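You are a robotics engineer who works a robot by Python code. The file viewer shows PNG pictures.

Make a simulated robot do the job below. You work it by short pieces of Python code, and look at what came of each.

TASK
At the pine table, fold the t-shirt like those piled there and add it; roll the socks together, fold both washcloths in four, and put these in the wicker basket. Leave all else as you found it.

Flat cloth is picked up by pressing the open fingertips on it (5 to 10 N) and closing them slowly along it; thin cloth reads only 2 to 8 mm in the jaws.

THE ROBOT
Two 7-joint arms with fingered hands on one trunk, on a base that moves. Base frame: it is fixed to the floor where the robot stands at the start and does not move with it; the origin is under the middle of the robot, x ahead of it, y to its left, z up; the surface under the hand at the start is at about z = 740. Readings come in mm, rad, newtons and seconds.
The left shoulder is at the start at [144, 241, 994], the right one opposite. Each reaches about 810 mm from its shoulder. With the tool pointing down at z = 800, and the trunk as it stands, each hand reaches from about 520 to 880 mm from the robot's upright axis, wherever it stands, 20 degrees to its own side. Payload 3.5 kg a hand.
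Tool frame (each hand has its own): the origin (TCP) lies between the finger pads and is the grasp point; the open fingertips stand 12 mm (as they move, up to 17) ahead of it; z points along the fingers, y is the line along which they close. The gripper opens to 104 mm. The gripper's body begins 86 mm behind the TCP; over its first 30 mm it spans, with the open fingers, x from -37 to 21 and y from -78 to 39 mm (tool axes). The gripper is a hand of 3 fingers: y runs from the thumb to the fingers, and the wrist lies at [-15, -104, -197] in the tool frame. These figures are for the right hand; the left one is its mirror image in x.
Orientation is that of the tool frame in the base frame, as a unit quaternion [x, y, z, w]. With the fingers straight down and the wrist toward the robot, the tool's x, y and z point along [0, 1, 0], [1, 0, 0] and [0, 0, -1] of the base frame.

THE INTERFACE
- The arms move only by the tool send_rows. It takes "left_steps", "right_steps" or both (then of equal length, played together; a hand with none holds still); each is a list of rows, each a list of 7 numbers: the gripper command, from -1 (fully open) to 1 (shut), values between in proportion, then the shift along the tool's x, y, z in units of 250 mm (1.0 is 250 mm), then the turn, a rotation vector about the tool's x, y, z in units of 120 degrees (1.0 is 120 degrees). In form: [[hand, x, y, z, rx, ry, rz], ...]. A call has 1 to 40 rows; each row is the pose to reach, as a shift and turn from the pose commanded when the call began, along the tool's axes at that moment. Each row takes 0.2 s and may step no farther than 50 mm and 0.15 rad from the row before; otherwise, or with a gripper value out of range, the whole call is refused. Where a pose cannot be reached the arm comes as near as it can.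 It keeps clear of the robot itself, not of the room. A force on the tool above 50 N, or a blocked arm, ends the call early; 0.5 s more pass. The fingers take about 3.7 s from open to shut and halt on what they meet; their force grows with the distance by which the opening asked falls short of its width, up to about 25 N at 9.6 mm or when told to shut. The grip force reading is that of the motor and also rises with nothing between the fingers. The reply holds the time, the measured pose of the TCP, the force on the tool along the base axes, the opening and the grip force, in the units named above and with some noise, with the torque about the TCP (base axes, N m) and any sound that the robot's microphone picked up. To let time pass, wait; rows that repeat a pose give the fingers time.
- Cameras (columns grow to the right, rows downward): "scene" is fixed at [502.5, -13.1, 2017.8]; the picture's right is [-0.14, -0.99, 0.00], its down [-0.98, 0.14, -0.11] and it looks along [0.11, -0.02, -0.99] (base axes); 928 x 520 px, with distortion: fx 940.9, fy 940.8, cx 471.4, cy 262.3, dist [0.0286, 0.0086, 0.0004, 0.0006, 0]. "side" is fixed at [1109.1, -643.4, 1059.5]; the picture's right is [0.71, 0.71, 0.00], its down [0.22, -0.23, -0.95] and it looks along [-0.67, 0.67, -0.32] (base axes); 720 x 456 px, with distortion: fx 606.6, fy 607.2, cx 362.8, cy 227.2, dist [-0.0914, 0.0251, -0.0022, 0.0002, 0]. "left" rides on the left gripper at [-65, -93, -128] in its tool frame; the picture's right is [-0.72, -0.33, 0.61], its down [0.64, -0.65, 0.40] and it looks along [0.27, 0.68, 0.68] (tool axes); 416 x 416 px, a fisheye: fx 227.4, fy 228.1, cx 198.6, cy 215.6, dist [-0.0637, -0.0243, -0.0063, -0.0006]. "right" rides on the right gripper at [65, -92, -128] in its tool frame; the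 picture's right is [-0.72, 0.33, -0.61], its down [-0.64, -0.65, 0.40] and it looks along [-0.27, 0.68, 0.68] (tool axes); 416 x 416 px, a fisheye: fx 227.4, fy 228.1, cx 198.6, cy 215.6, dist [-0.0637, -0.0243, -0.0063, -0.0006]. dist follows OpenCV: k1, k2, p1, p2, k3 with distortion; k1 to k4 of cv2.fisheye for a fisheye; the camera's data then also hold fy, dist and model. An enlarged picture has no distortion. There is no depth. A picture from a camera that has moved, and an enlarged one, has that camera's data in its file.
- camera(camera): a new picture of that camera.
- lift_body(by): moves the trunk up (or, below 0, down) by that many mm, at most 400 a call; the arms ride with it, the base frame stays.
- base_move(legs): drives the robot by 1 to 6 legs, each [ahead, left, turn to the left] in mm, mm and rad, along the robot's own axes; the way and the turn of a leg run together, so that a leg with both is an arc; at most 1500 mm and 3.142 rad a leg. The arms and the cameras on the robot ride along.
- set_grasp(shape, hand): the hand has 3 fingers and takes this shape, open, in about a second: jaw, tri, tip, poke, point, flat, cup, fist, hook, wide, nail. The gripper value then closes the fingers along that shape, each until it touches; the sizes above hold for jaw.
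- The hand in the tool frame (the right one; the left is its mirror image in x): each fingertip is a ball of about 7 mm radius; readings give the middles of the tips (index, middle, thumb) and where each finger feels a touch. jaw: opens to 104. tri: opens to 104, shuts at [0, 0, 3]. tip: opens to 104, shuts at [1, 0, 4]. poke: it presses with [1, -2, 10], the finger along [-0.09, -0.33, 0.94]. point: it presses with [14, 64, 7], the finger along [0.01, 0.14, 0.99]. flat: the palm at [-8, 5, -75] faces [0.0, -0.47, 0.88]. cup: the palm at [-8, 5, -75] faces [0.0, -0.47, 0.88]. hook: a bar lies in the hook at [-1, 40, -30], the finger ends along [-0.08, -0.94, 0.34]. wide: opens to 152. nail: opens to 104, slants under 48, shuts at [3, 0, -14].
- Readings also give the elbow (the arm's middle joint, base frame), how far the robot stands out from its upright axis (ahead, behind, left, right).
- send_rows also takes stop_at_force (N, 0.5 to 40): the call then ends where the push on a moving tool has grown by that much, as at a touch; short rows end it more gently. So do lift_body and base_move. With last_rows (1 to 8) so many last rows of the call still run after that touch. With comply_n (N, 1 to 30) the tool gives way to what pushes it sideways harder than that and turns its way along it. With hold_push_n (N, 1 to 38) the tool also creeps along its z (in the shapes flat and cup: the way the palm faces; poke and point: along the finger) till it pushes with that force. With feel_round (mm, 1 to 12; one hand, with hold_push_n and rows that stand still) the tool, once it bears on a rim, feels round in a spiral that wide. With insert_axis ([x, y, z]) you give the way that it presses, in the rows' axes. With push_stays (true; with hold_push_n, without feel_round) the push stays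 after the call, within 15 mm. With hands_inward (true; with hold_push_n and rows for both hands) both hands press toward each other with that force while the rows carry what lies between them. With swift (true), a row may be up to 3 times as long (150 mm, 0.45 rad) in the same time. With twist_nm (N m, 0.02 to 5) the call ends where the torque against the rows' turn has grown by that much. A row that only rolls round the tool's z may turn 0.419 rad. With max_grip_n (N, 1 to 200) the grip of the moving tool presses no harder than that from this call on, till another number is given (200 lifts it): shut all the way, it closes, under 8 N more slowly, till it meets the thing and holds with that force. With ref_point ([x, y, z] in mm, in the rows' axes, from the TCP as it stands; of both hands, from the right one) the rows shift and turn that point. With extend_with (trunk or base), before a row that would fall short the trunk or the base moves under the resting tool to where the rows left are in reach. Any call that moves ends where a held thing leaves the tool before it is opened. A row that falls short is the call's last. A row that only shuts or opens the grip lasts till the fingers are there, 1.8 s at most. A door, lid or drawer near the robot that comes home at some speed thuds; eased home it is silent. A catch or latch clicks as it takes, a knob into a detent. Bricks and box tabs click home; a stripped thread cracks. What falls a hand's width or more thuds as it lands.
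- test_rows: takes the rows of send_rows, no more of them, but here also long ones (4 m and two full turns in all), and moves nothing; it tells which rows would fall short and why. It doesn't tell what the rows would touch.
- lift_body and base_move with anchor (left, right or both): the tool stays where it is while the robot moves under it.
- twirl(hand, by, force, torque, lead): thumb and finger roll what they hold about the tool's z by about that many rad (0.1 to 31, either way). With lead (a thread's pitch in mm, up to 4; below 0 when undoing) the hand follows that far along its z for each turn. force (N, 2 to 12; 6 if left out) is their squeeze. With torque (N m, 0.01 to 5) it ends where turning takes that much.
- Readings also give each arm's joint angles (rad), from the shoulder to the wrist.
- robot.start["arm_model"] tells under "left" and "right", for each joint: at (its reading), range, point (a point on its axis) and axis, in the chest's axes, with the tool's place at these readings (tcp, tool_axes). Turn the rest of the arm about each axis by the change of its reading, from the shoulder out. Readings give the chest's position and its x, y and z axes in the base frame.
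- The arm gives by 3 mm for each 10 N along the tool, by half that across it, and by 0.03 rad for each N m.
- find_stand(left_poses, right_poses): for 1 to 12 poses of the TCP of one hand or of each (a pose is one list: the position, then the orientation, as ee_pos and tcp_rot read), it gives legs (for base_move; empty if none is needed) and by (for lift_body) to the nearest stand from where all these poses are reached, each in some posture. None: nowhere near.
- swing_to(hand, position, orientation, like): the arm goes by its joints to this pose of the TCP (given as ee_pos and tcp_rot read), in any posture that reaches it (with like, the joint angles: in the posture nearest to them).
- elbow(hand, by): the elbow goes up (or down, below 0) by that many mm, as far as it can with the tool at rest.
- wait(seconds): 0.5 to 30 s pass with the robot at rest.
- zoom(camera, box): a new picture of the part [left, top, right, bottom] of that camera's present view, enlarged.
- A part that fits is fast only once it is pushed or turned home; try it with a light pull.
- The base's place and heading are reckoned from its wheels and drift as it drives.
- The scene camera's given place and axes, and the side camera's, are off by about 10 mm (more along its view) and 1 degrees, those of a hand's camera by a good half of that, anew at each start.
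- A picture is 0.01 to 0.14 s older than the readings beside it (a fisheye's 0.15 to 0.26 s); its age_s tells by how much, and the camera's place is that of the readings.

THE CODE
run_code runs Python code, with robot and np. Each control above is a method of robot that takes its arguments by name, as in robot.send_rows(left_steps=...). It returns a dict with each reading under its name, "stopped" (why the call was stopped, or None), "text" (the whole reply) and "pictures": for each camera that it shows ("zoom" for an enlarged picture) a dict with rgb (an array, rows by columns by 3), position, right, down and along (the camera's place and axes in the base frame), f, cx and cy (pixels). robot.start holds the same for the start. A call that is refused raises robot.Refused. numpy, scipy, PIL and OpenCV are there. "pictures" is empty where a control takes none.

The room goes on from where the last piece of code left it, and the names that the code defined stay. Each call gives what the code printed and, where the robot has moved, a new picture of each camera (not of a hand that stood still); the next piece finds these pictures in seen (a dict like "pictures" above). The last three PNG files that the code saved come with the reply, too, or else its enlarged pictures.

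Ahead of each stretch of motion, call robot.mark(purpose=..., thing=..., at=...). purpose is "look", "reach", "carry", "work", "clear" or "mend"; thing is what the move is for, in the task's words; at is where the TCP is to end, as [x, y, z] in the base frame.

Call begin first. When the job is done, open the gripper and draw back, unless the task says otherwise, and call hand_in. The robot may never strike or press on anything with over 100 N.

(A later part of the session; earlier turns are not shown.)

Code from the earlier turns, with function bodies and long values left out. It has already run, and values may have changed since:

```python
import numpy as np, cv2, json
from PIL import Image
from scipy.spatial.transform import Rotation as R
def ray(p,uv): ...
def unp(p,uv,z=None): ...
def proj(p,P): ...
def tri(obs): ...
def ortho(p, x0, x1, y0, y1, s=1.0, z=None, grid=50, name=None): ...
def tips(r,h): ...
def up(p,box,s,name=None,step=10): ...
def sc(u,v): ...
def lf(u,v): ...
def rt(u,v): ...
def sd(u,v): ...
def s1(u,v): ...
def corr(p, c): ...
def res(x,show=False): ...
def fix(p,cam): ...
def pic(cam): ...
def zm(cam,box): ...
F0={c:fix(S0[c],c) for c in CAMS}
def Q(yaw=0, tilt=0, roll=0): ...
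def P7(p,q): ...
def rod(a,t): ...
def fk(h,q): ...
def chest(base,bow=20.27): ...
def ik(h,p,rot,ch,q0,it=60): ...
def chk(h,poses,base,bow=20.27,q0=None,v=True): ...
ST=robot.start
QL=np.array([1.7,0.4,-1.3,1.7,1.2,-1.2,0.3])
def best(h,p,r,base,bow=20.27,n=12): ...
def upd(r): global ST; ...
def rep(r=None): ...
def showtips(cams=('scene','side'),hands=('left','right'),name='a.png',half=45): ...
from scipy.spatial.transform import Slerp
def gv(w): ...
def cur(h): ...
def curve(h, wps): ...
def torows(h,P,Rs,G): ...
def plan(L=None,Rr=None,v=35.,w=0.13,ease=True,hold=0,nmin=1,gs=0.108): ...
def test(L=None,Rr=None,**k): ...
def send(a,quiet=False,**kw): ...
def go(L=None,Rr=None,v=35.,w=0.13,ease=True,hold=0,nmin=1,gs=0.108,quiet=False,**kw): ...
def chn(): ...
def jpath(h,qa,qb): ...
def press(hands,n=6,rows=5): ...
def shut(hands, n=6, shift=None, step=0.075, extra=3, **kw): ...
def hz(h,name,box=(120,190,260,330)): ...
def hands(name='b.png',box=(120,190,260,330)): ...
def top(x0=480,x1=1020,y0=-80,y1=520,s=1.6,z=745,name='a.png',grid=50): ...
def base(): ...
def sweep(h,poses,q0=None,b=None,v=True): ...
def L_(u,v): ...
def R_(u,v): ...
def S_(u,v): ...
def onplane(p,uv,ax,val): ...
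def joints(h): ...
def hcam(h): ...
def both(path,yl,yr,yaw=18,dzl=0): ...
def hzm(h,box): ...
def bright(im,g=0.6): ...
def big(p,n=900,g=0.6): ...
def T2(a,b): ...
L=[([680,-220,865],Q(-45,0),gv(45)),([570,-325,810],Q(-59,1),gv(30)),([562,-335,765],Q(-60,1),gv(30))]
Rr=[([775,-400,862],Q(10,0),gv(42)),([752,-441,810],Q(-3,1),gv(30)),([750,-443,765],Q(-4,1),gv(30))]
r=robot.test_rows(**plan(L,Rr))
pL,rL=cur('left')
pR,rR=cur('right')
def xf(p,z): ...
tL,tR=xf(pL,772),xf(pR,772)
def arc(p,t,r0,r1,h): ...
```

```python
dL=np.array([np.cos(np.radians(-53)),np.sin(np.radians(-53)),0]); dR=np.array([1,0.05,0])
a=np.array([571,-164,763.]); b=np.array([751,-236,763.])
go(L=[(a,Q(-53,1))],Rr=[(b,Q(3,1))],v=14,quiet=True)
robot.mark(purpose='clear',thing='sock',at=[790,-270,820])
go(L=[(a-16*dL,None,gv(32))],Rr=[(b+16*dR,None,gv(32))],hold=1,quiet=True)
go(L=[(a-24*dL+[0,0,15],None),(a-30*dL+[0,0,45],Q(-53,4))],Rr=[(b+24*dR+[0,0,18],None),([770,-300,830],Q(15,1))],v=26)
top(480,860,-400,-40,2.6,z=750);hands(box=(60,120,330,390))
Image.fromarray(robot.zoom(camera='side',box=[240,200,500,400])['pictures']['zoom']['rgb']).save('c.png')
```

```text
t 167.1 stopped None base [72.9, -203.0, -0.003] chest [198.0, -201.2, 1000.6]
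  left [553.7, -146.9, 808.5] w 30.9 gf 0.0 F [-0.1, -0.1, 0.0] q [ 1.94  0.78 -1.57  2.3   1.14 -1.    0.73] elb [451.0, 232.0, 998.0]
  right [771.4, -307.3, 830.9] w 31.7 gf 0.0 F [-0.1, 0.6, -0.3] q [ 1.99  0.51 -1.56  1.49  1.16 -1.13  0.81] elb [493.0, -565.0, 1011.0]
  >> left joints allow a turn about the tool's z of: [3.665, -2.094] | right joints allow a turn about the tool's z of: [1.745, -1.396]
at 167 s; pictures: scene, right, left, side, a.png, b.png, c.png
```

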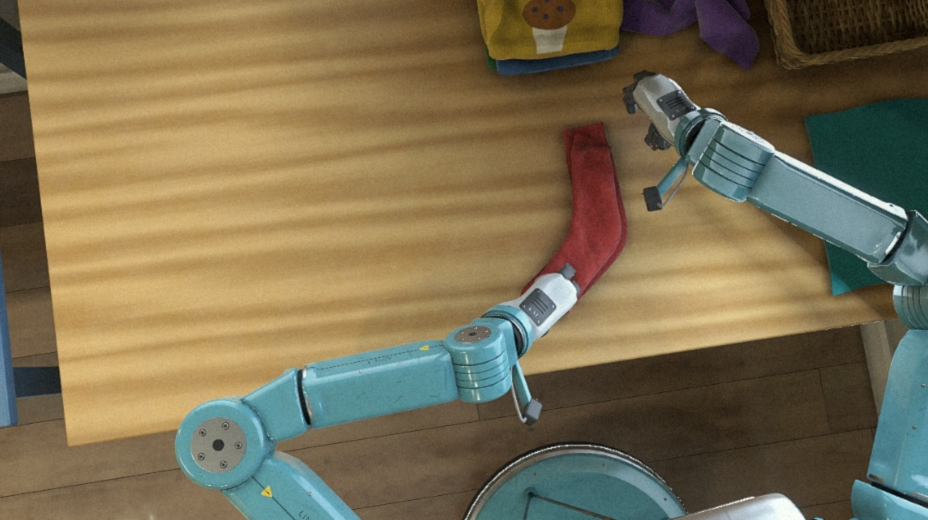

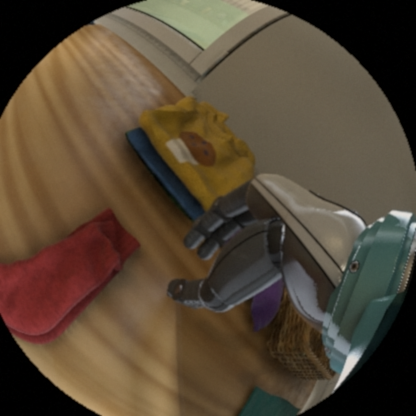

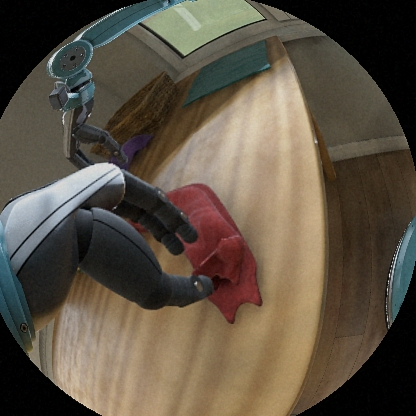

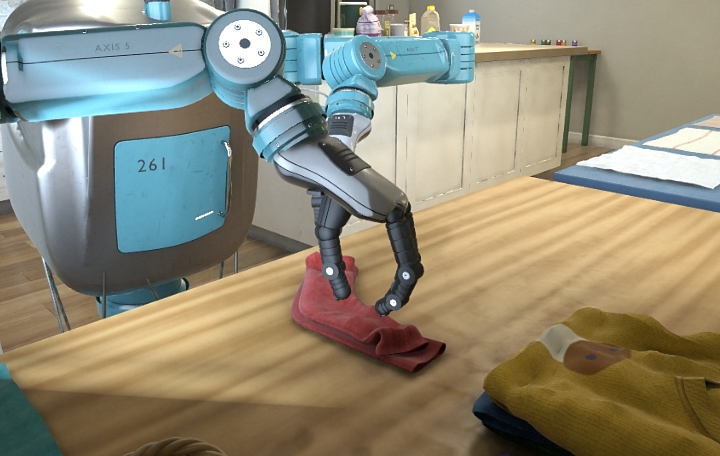

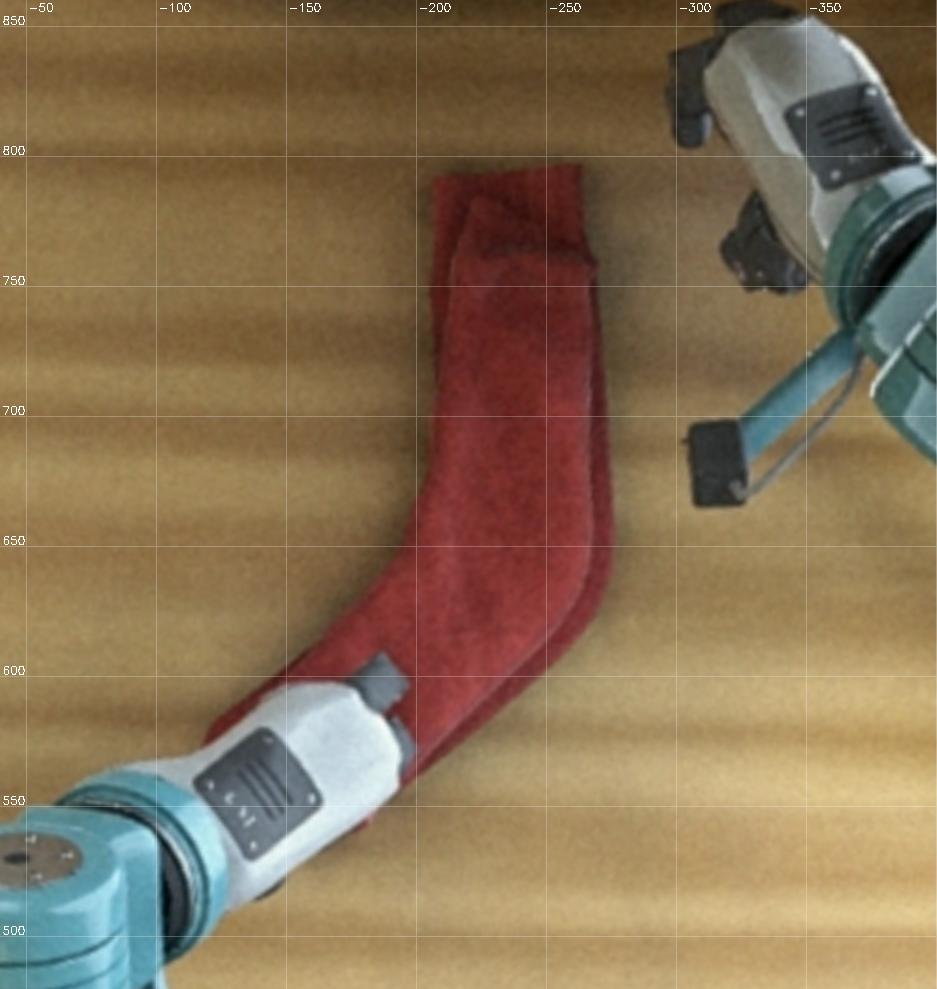

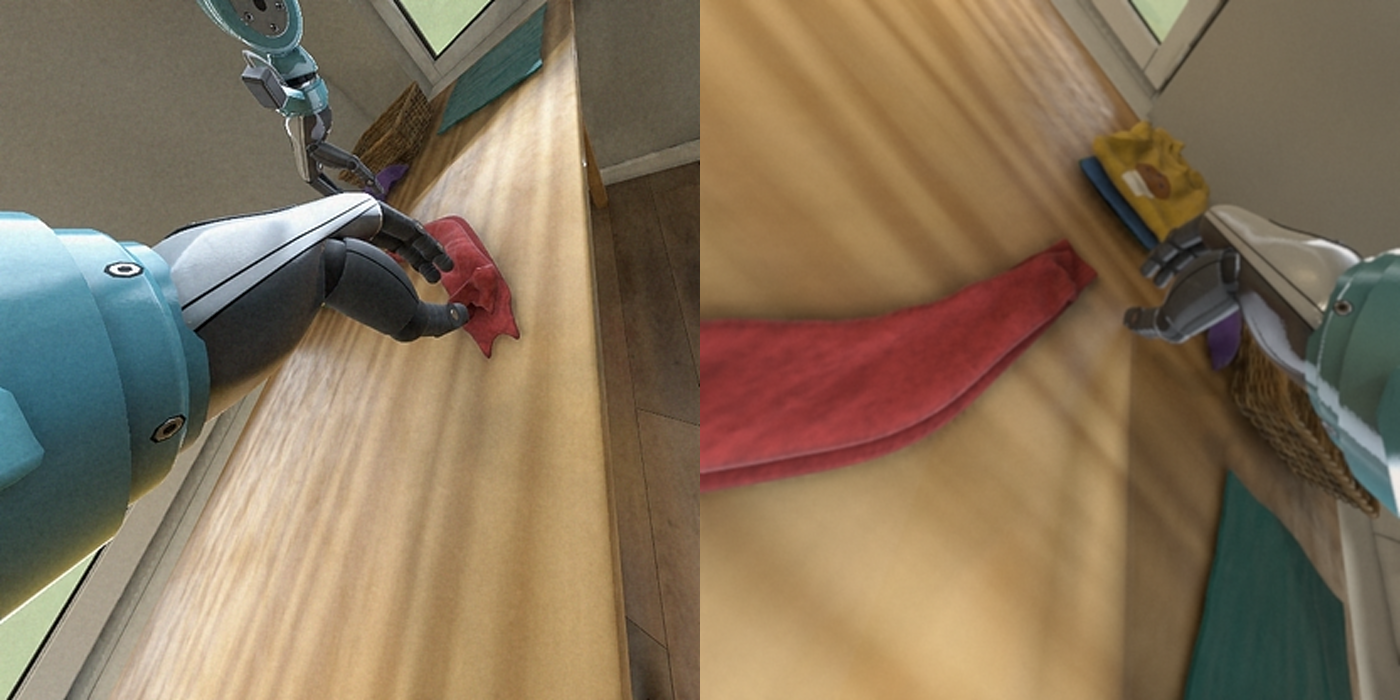

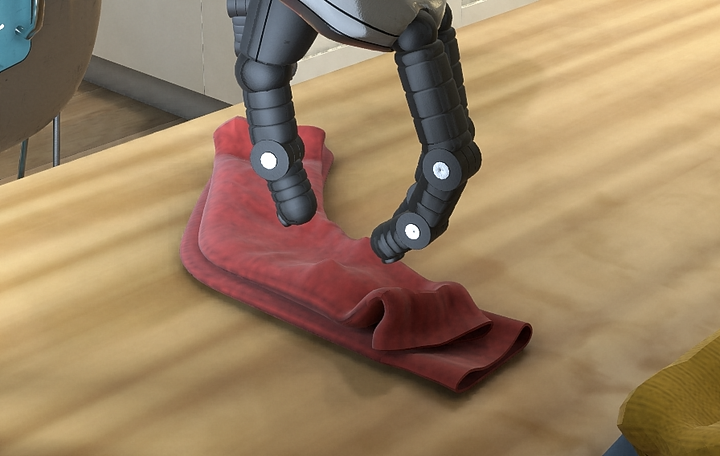

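```python
zl=hzm('left',[160,210,300,350]); zs=zm('side',[280,230,390,300])
Image.fromarray(big(zl,900,0.8)).save('a.png'); Image.fromarray(zs['rgb']).save('c.png')
ortho(hcam('left'),480,680,-260,-60,4,z=745,name='b.png',grid=20);
```

```text
at 167 s; pictures: a.png, c.png, b.png
```

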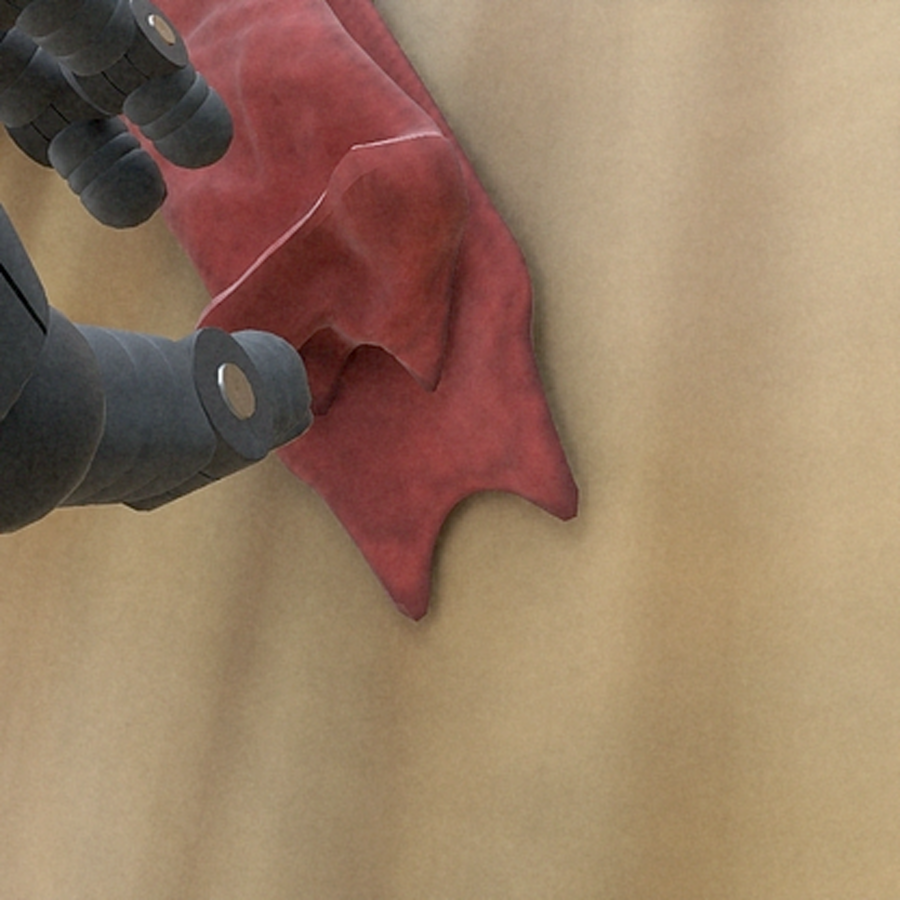

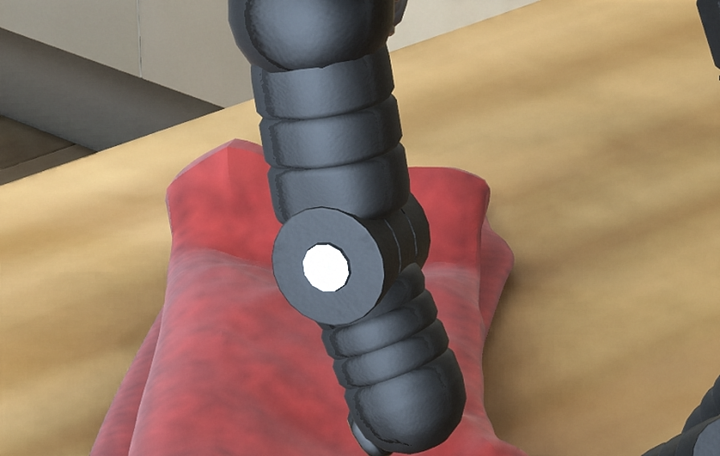

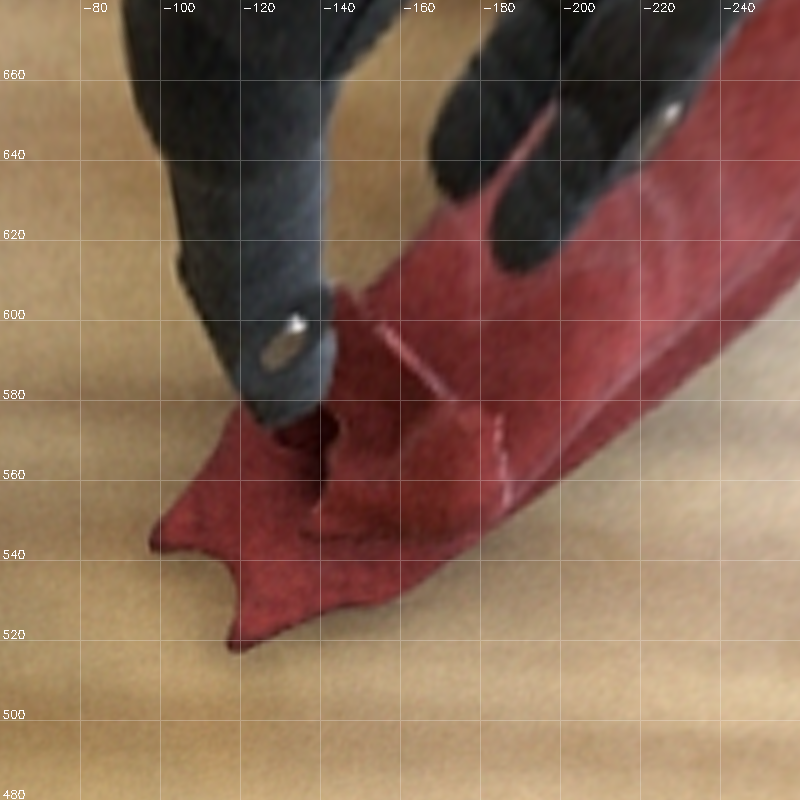

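```python
D1=np.array([0.6,-0.8,0]); N0=np.array([541,-117,0.]); Y1=-53.1
def S1(s,z): return N0+D1*s+np.array([0,0,z])
robot.mark(purpose='reach',thing='socks, toe ends',at=list(S1(38,757)))
go(L=[(S1(38,790),Q(Y1,4),gv(54)),(S1(38,763),Q(Y1,4),gv(56))],v=20,quiet=True)
press(['left'],n=6,rows=5)
robot.mark(purpose='work',thing='socks (roll)',at=list(S1(62,757)))
shut(['left'],n=6,shift={'left':24},extra=5)
def look(box=(130,180,300,350),sb=(250,190,450,330),h='left'):
    a=big(hzm(h,box),700,0.8); s=robot.zoom(camera='side',box=list(sb))['pictures']['zoom']['rgb']; s=cv2.resize(bright(s,0.8),(int(700*s.shape[1]/s.shape[0]),700),interpolation=cv2.INTER_CUBIC)
    Image.fromarray(np.hstack([a,s])).save('b.png')
look()
```

```text
t 170.4 stopped None base [72.9, -203.0, -0.003] chest [197.8, -201.1, 1000.7]
  left [565.2, -155.8, 754.6] w 54.6 gf 0.1 F [-0.1, 1.2, 5.3] q [ 1.8   0.75 -1.63  2.23  0.96 -0.93  0.74] elb [456.0, 223.0, 963.0]
  right [771.4, -307.2, 830.6] w 31.7 gf 0.0 F [0.0, 0.6, -0.5] q [ 1.99  0.51 -1.56  1.49  1.16 -1.13  0.81] elb [493.0, -564.0, 1011.0]
  >> left joints allow a turn about the tool's z of: [3.491, -2.094]
t 174.6 stopped None base [72.9, -203.0, -0.003] chest [197.6, -201.1, 1000.6]
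  left [579.0, -175.4, 752.4] w 7.8 gf 24.8 F [-1.8, -0.3, 6.2] q [ 1.8   0.67 -1.62  2.15  0.96 -0.93  0.73] elb [469.0, 204.0, 959.0]
  right [771.2, -307.1, 830.8] w 31.7 gf 0.1 F [-0.1, 0.2, -0.7] q [ 1.99  0.51 -1.56  1.49  1.16 -1.13  0.81] elb [493.0, -564.0, 1011.0]
  >> left joints allow a turn about the tool's z of: [2.618, -2.269]
at 176 s; pictures: scene, left, side, b.png
```

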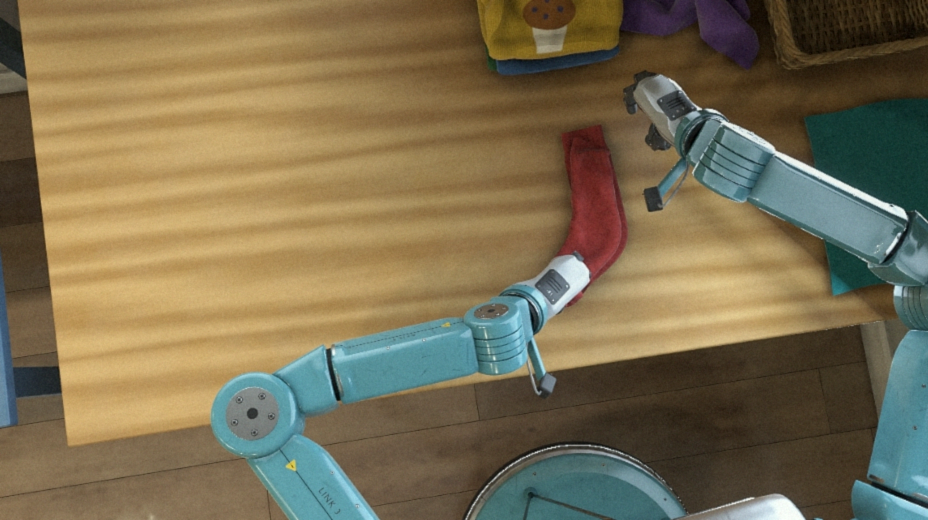

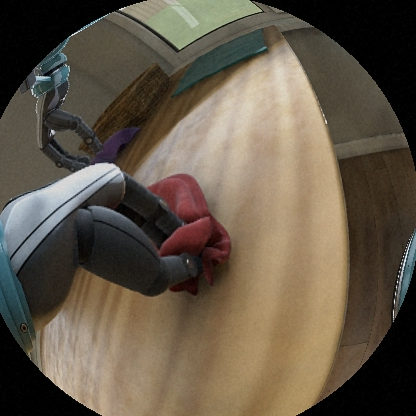

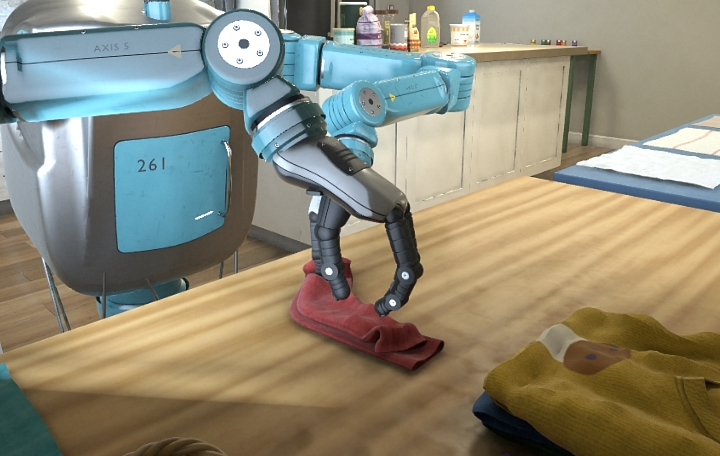

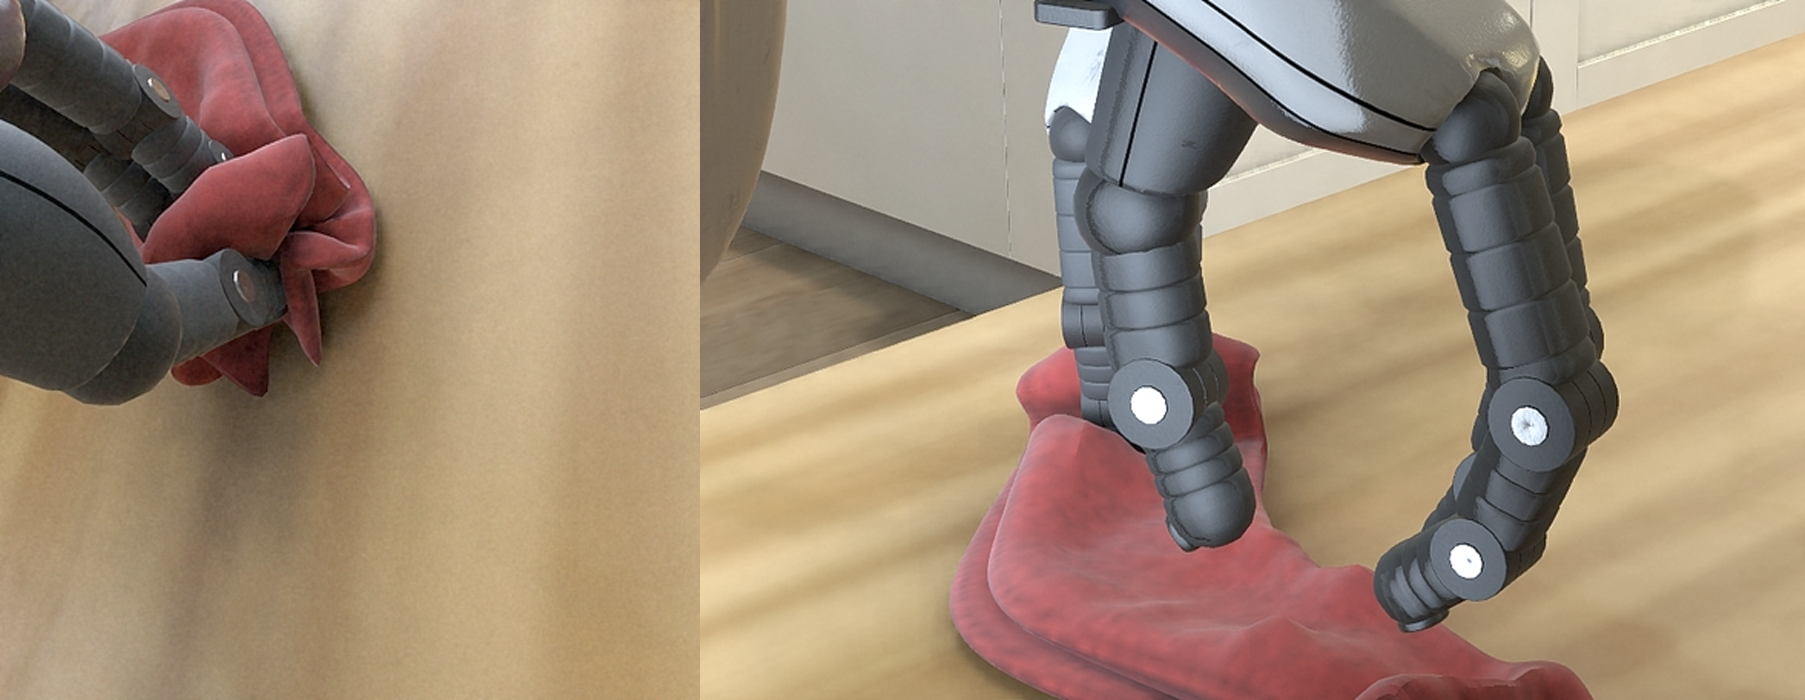

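```python
rep()
L=[(S1(67,773),Q(Y1,-14)),(S1(79,782),Q(Y1,-34)),(S1(90,776),Q(Y1,-50))]
Rr=[([715,-375,835],Q(35,1),gv(20)),([630,-395,825],Q(62,2),gv(8)),([575,-370,810],Q(78,4),gv(4))]
r=robot.test_rows(**plan(L,Rr,w=0.1)); print(r['text'])
if 'every row' in r['text']:
    robot.mark(purpose='work',thing='socks (roll)',at=list(S1(90,776)))
    go(L,Rr,w=0.1)
    look()
    Image.fromarray(big(hzm('right',[60,100,240,280]),800,0.8)).save('c.png')
```

```text
t 174.6 stopped None base [72.9, -203.0, -0.003] chest [197.6, -201.1, 1000.6]
  left [579.0, -175.4, 752.4] w 7.8 gf 24.8 F [-1.8, -0.3, 6.2] q [ 1.8   0.67 -1.62  2.15  0.96 -0.93  0.73] elb [469.0, 204.0, 959.0]
  right [771.2, -307.1, 830.8] w 31.7 gf 0.1 F [-0.1, 0.2, -0.7] q [ 1.99  0.51 -1.56  1.49  1.16 -1.13  0.81] elb [493.0, -564.0, 1011.0]
every row is in reach
left fingertips at the last pose, as now bent (base frame): [[596.0, -201.0, 762.0], [607.0, -193.0, 764.0], [594.0, -192.0, 776.0]]
right fingertips at the last pose, as now bent (base frame): [[575.0, -352.0, 807.0], [591.0, -356.0, 807.0], [571.0, -400.0, 805.0]]
t 178.6 stopped None base [72.9, -203.0, -0.003] chest [197.9, -201.0, 1000.9]
  left [596.2, -195.2, 773.1] w 2.3 gf 25.2 F [-0.5, 0.1, 1.2] q [ 1.94 -0.08 -1.66  1.05  1.67 -1.73  0.21] elb [515.0, -15.0, 997.0]
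  right [576.1, -376.7, 809.7] w 4.6 gf 0.0 F [0.2, -0.3, -0.4] q [ 1.8   1.11 -1.41  2.04  1.89 -1.   -0.53] elb [375.0, -699.0, 979.0]
  >> left joints allow a turn about the tool's z of: [0.698, -1.047] | right joints allow a turn about the tool's z of: [2.618, -2.269]
at 182 s; pictures: scene, right, left, side, b.png, c.png
```

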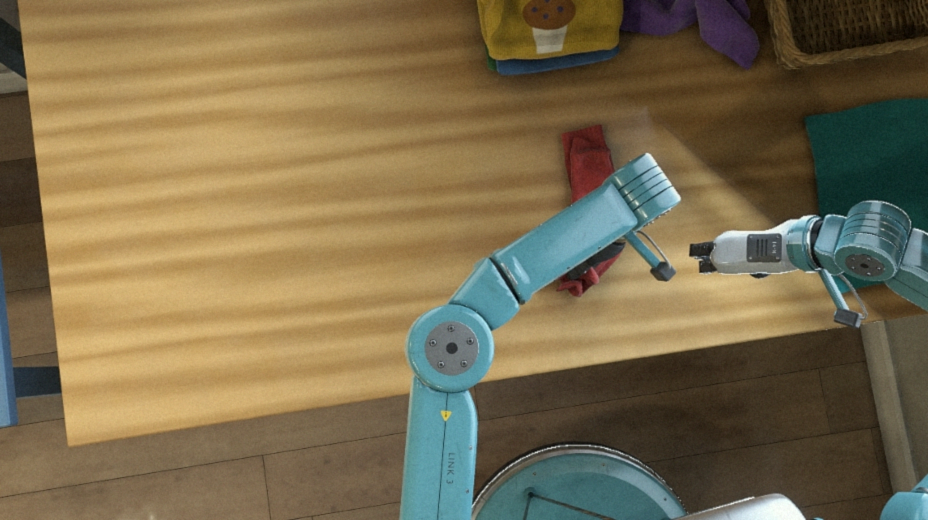

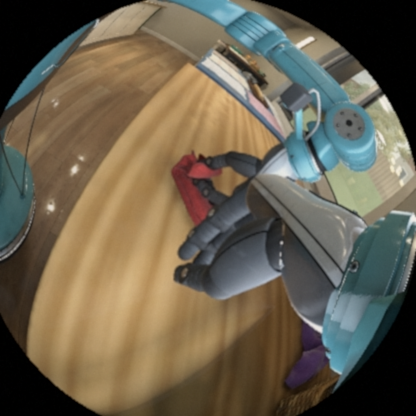

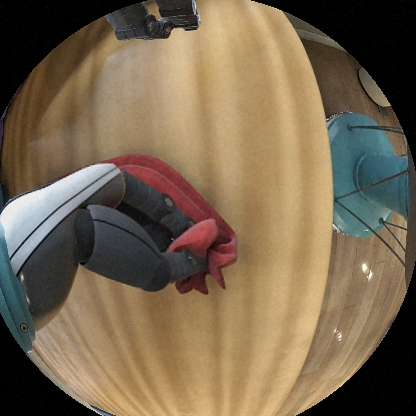

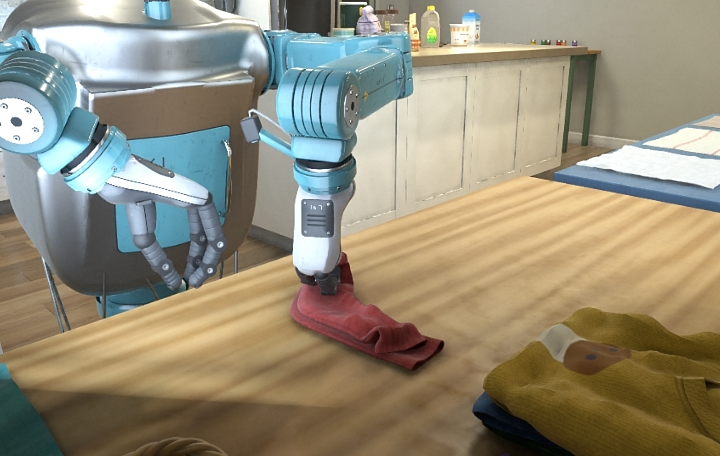

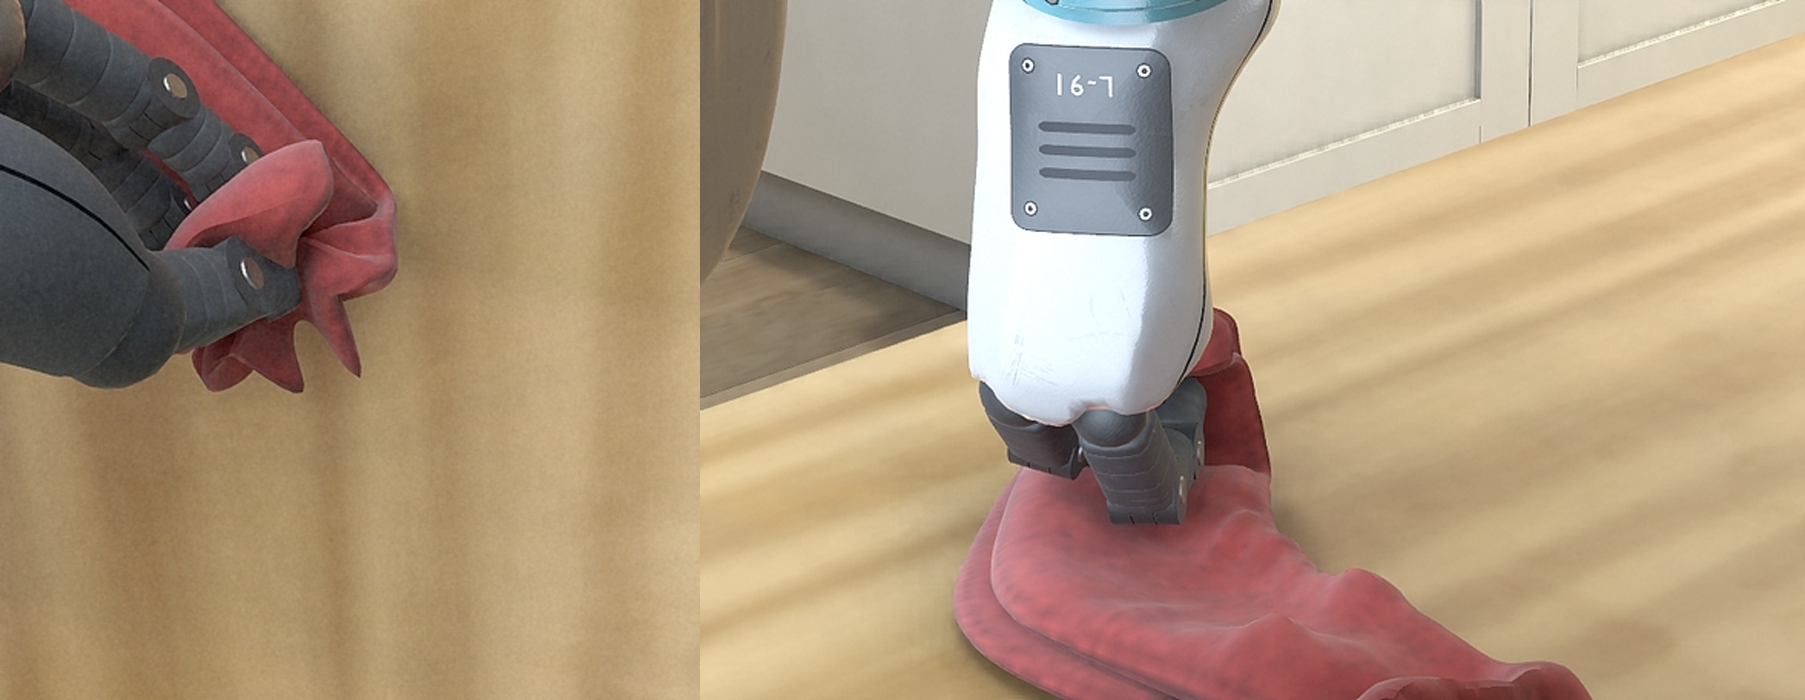

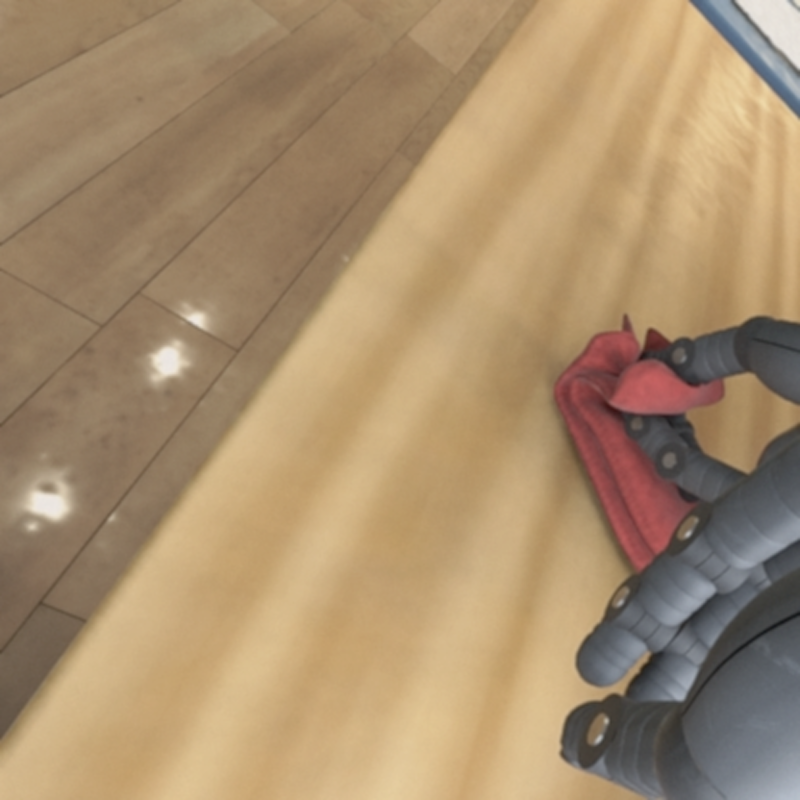

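```python
zr=hzm('right',[160,135,230,205]); zl=hzm('left',[160,200,260,300])
Image.fromarray(np.hstack([big(zl,800,0.8),big(zr,800,0.8)])).save('a.png')
zt=zm('scene',[520,230,660,310]); Image.fromarray(bright(zt['rgb'],0.8)).save('c.png')
print(ST['left_fingertips'])
```

```text
[[-10.3, 8.9, 3.4], [11.2, 5.4, 2.3], [-2.0, -4.6, 1.9]]
at 182 s; pictures: a.png, c.png
```

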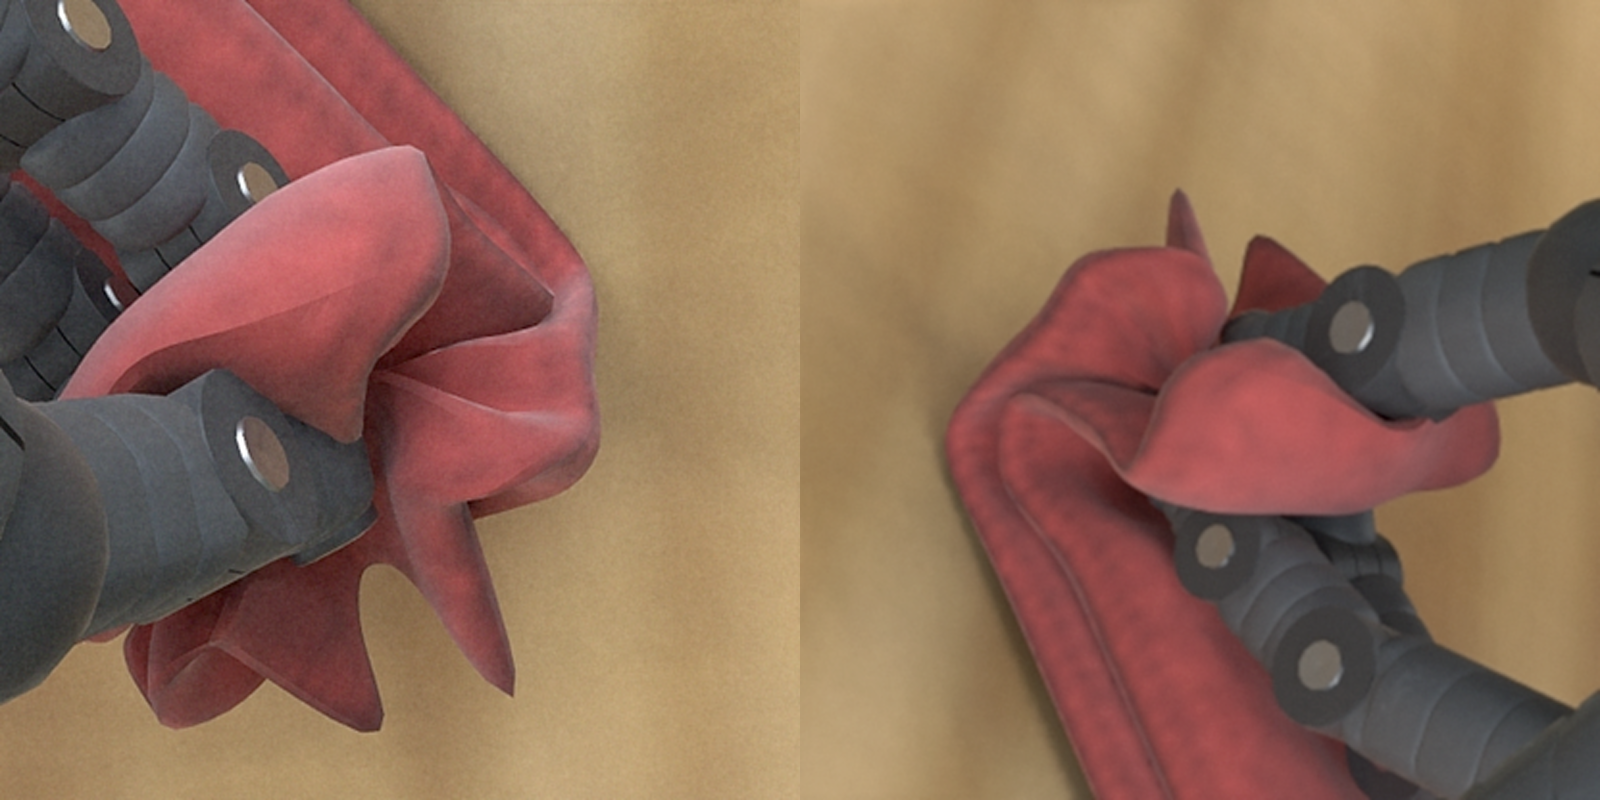

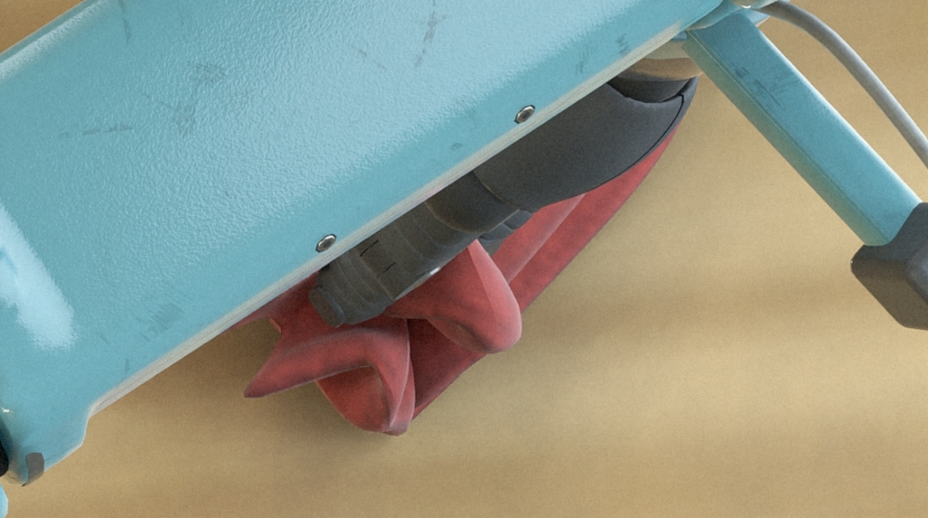

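```python
def TH(s,z,t,w,SS=None,yaw=None):
    # pose from the thumb tip's place along the sock
    SS=SS or S1; yaw=Y1 if yaw is None else yaw
    a=np.radians(t); h=w/2+7.5
    return (SS(s+h*np.cos(a)-3*np.sin(a),z+h*np.sin(a)+3*np.cos(a)),Q(yaw,t),gv(w))
go(L=[(S1(99,772),Q(Y1,-44),1),TH(95,774,-30,10),TH(96,773,-17,26),TH(97,768,-5,48)],w=0.08,v=10,gs=0.07,hold=1)
zr=hzm('right',[160,135,230,205]); zl=hzm('left',[150,200,280,330])
Image.fromarray(np.hstack([big(zl,800,0.8),big(zr,800,0.8)])).save('a.png')
Image.fromarray(robot.zoom(camera='side',box=[260,220,420,320])['pictures']['zoom']['rgb']).save('c.png')
```

```text
t 185.8 stopped None base [72.9, -203.0, -0.003] chest [197.7, -201.1, 1001.4]
  left [619.4, -227.1, 768.3] w 46.8 gf 0.0 F [-0.2, 0.1, 0.5] q [ 1.85  0.37 -1.55  1.78  1.22 -1.09  0.56] elb [508.0, 122.0, 974.0]
  right [576.1, -376.7, 809.7] w 4.6 gf 0.2 F [0.0, 0.4, -0.8] q [ 1.8   1.11 -1.41  2.04  1.89 -1.   -0.53] elb [375.0, -699.0, 980.0]
  >> left joints allow a turn about the tool's z of: [1.92, -2.443]
at 186 s; pictures: scene, left, side, a.png, c.png
```

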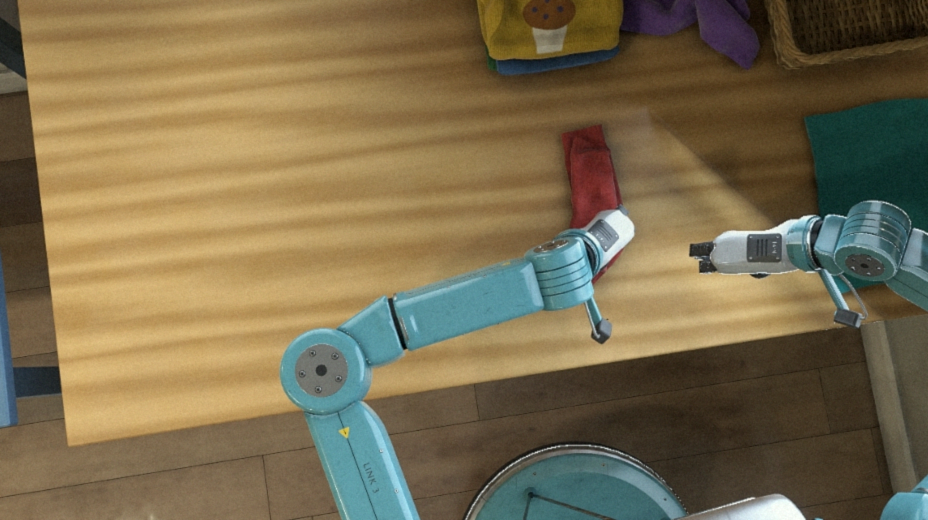

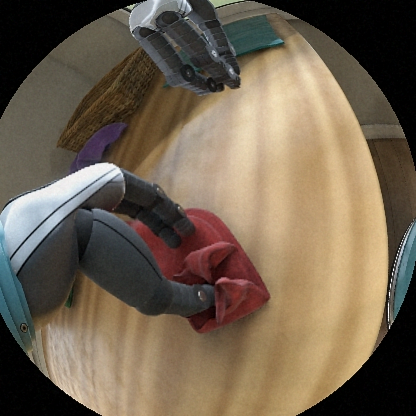

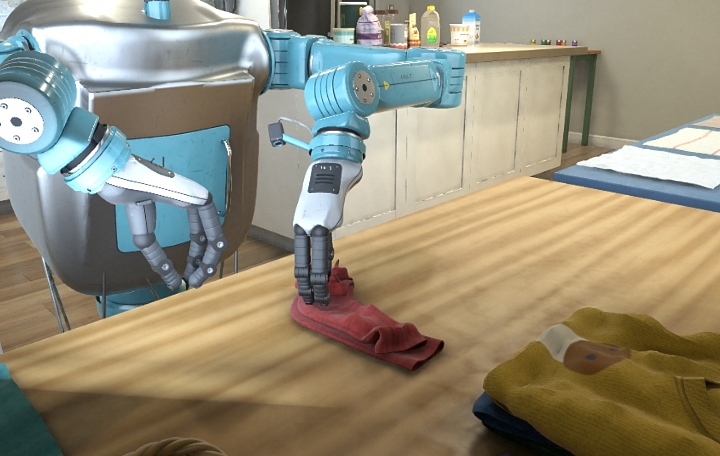

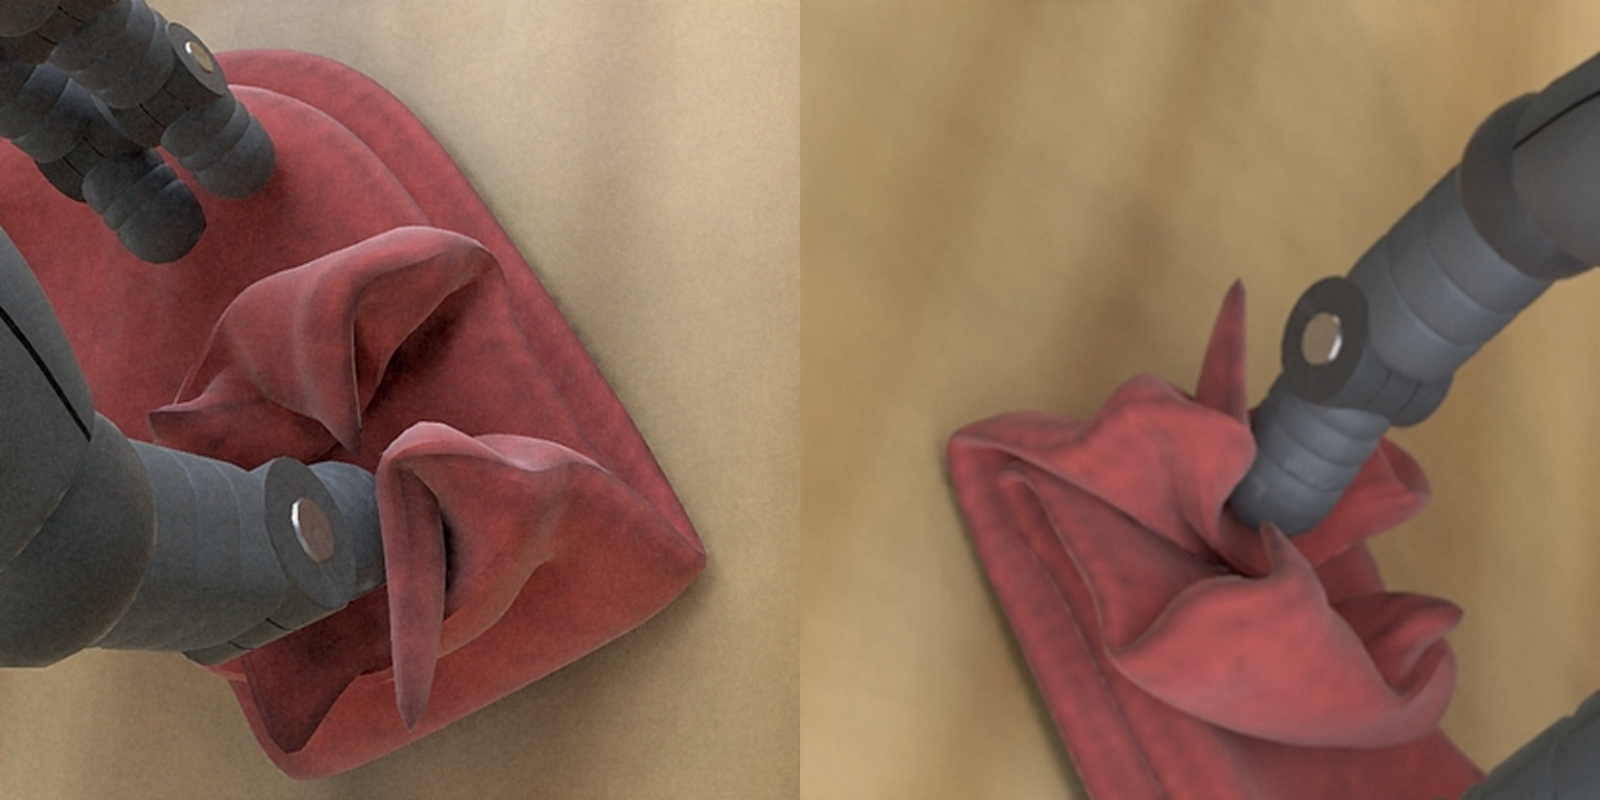

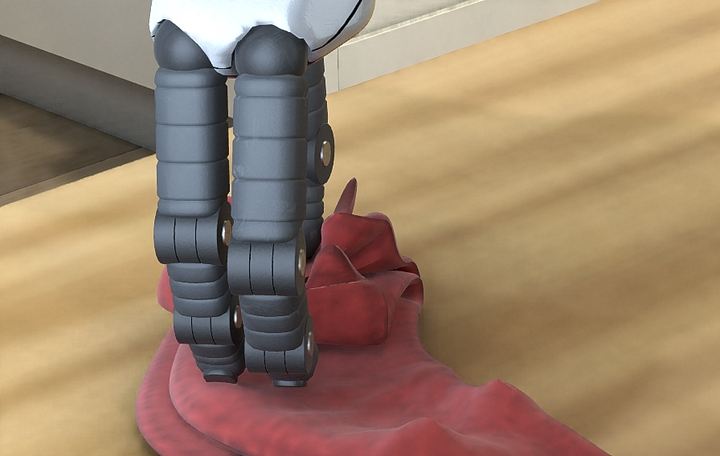

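```python
go(L=[TH(97,800,0,46),TH(75,808,5,42),TH(56,788,12,40)],v=20)
zr=hzm('right',[155,130,235,210]); zl=hzm('left',[150,190,290,330])
Image.fromarray(np.hstack([big(zl,800,0.8),big(zr,800,0.8)])).save('a.png')
ortho(hcam('left'),520,700,-300,-100,4,z=750,name='b.png',grid=20);
```

```text
t 187.6 stopped None base [72.9, -203.0, -0.003] chest [197.8, -201.1, 1001.1]
  left [592.0, -189.5, 796.9] w 41.8 gf 0.0 F [0.7, -0.2, 0.5] q [ 1.76  0.69 -1.49  2.18  0.94 -0.92  0.72] elb [465.0, 209.0, 957.1]
  right [576.1, -376.8, 809.7] w 4.6 gf 0.1 F [0.1, 0.6, -0.8] q [ 1.8   1.11 -1.41  2.04  1.89 -1.   -0.53] elb [375.0, -699.0, 980.0]
  >> left joints allow a turn about the tool's z of: [3.491, -2.269]
at 188 s; pictures: scene, left, side, a.png, b.png
```

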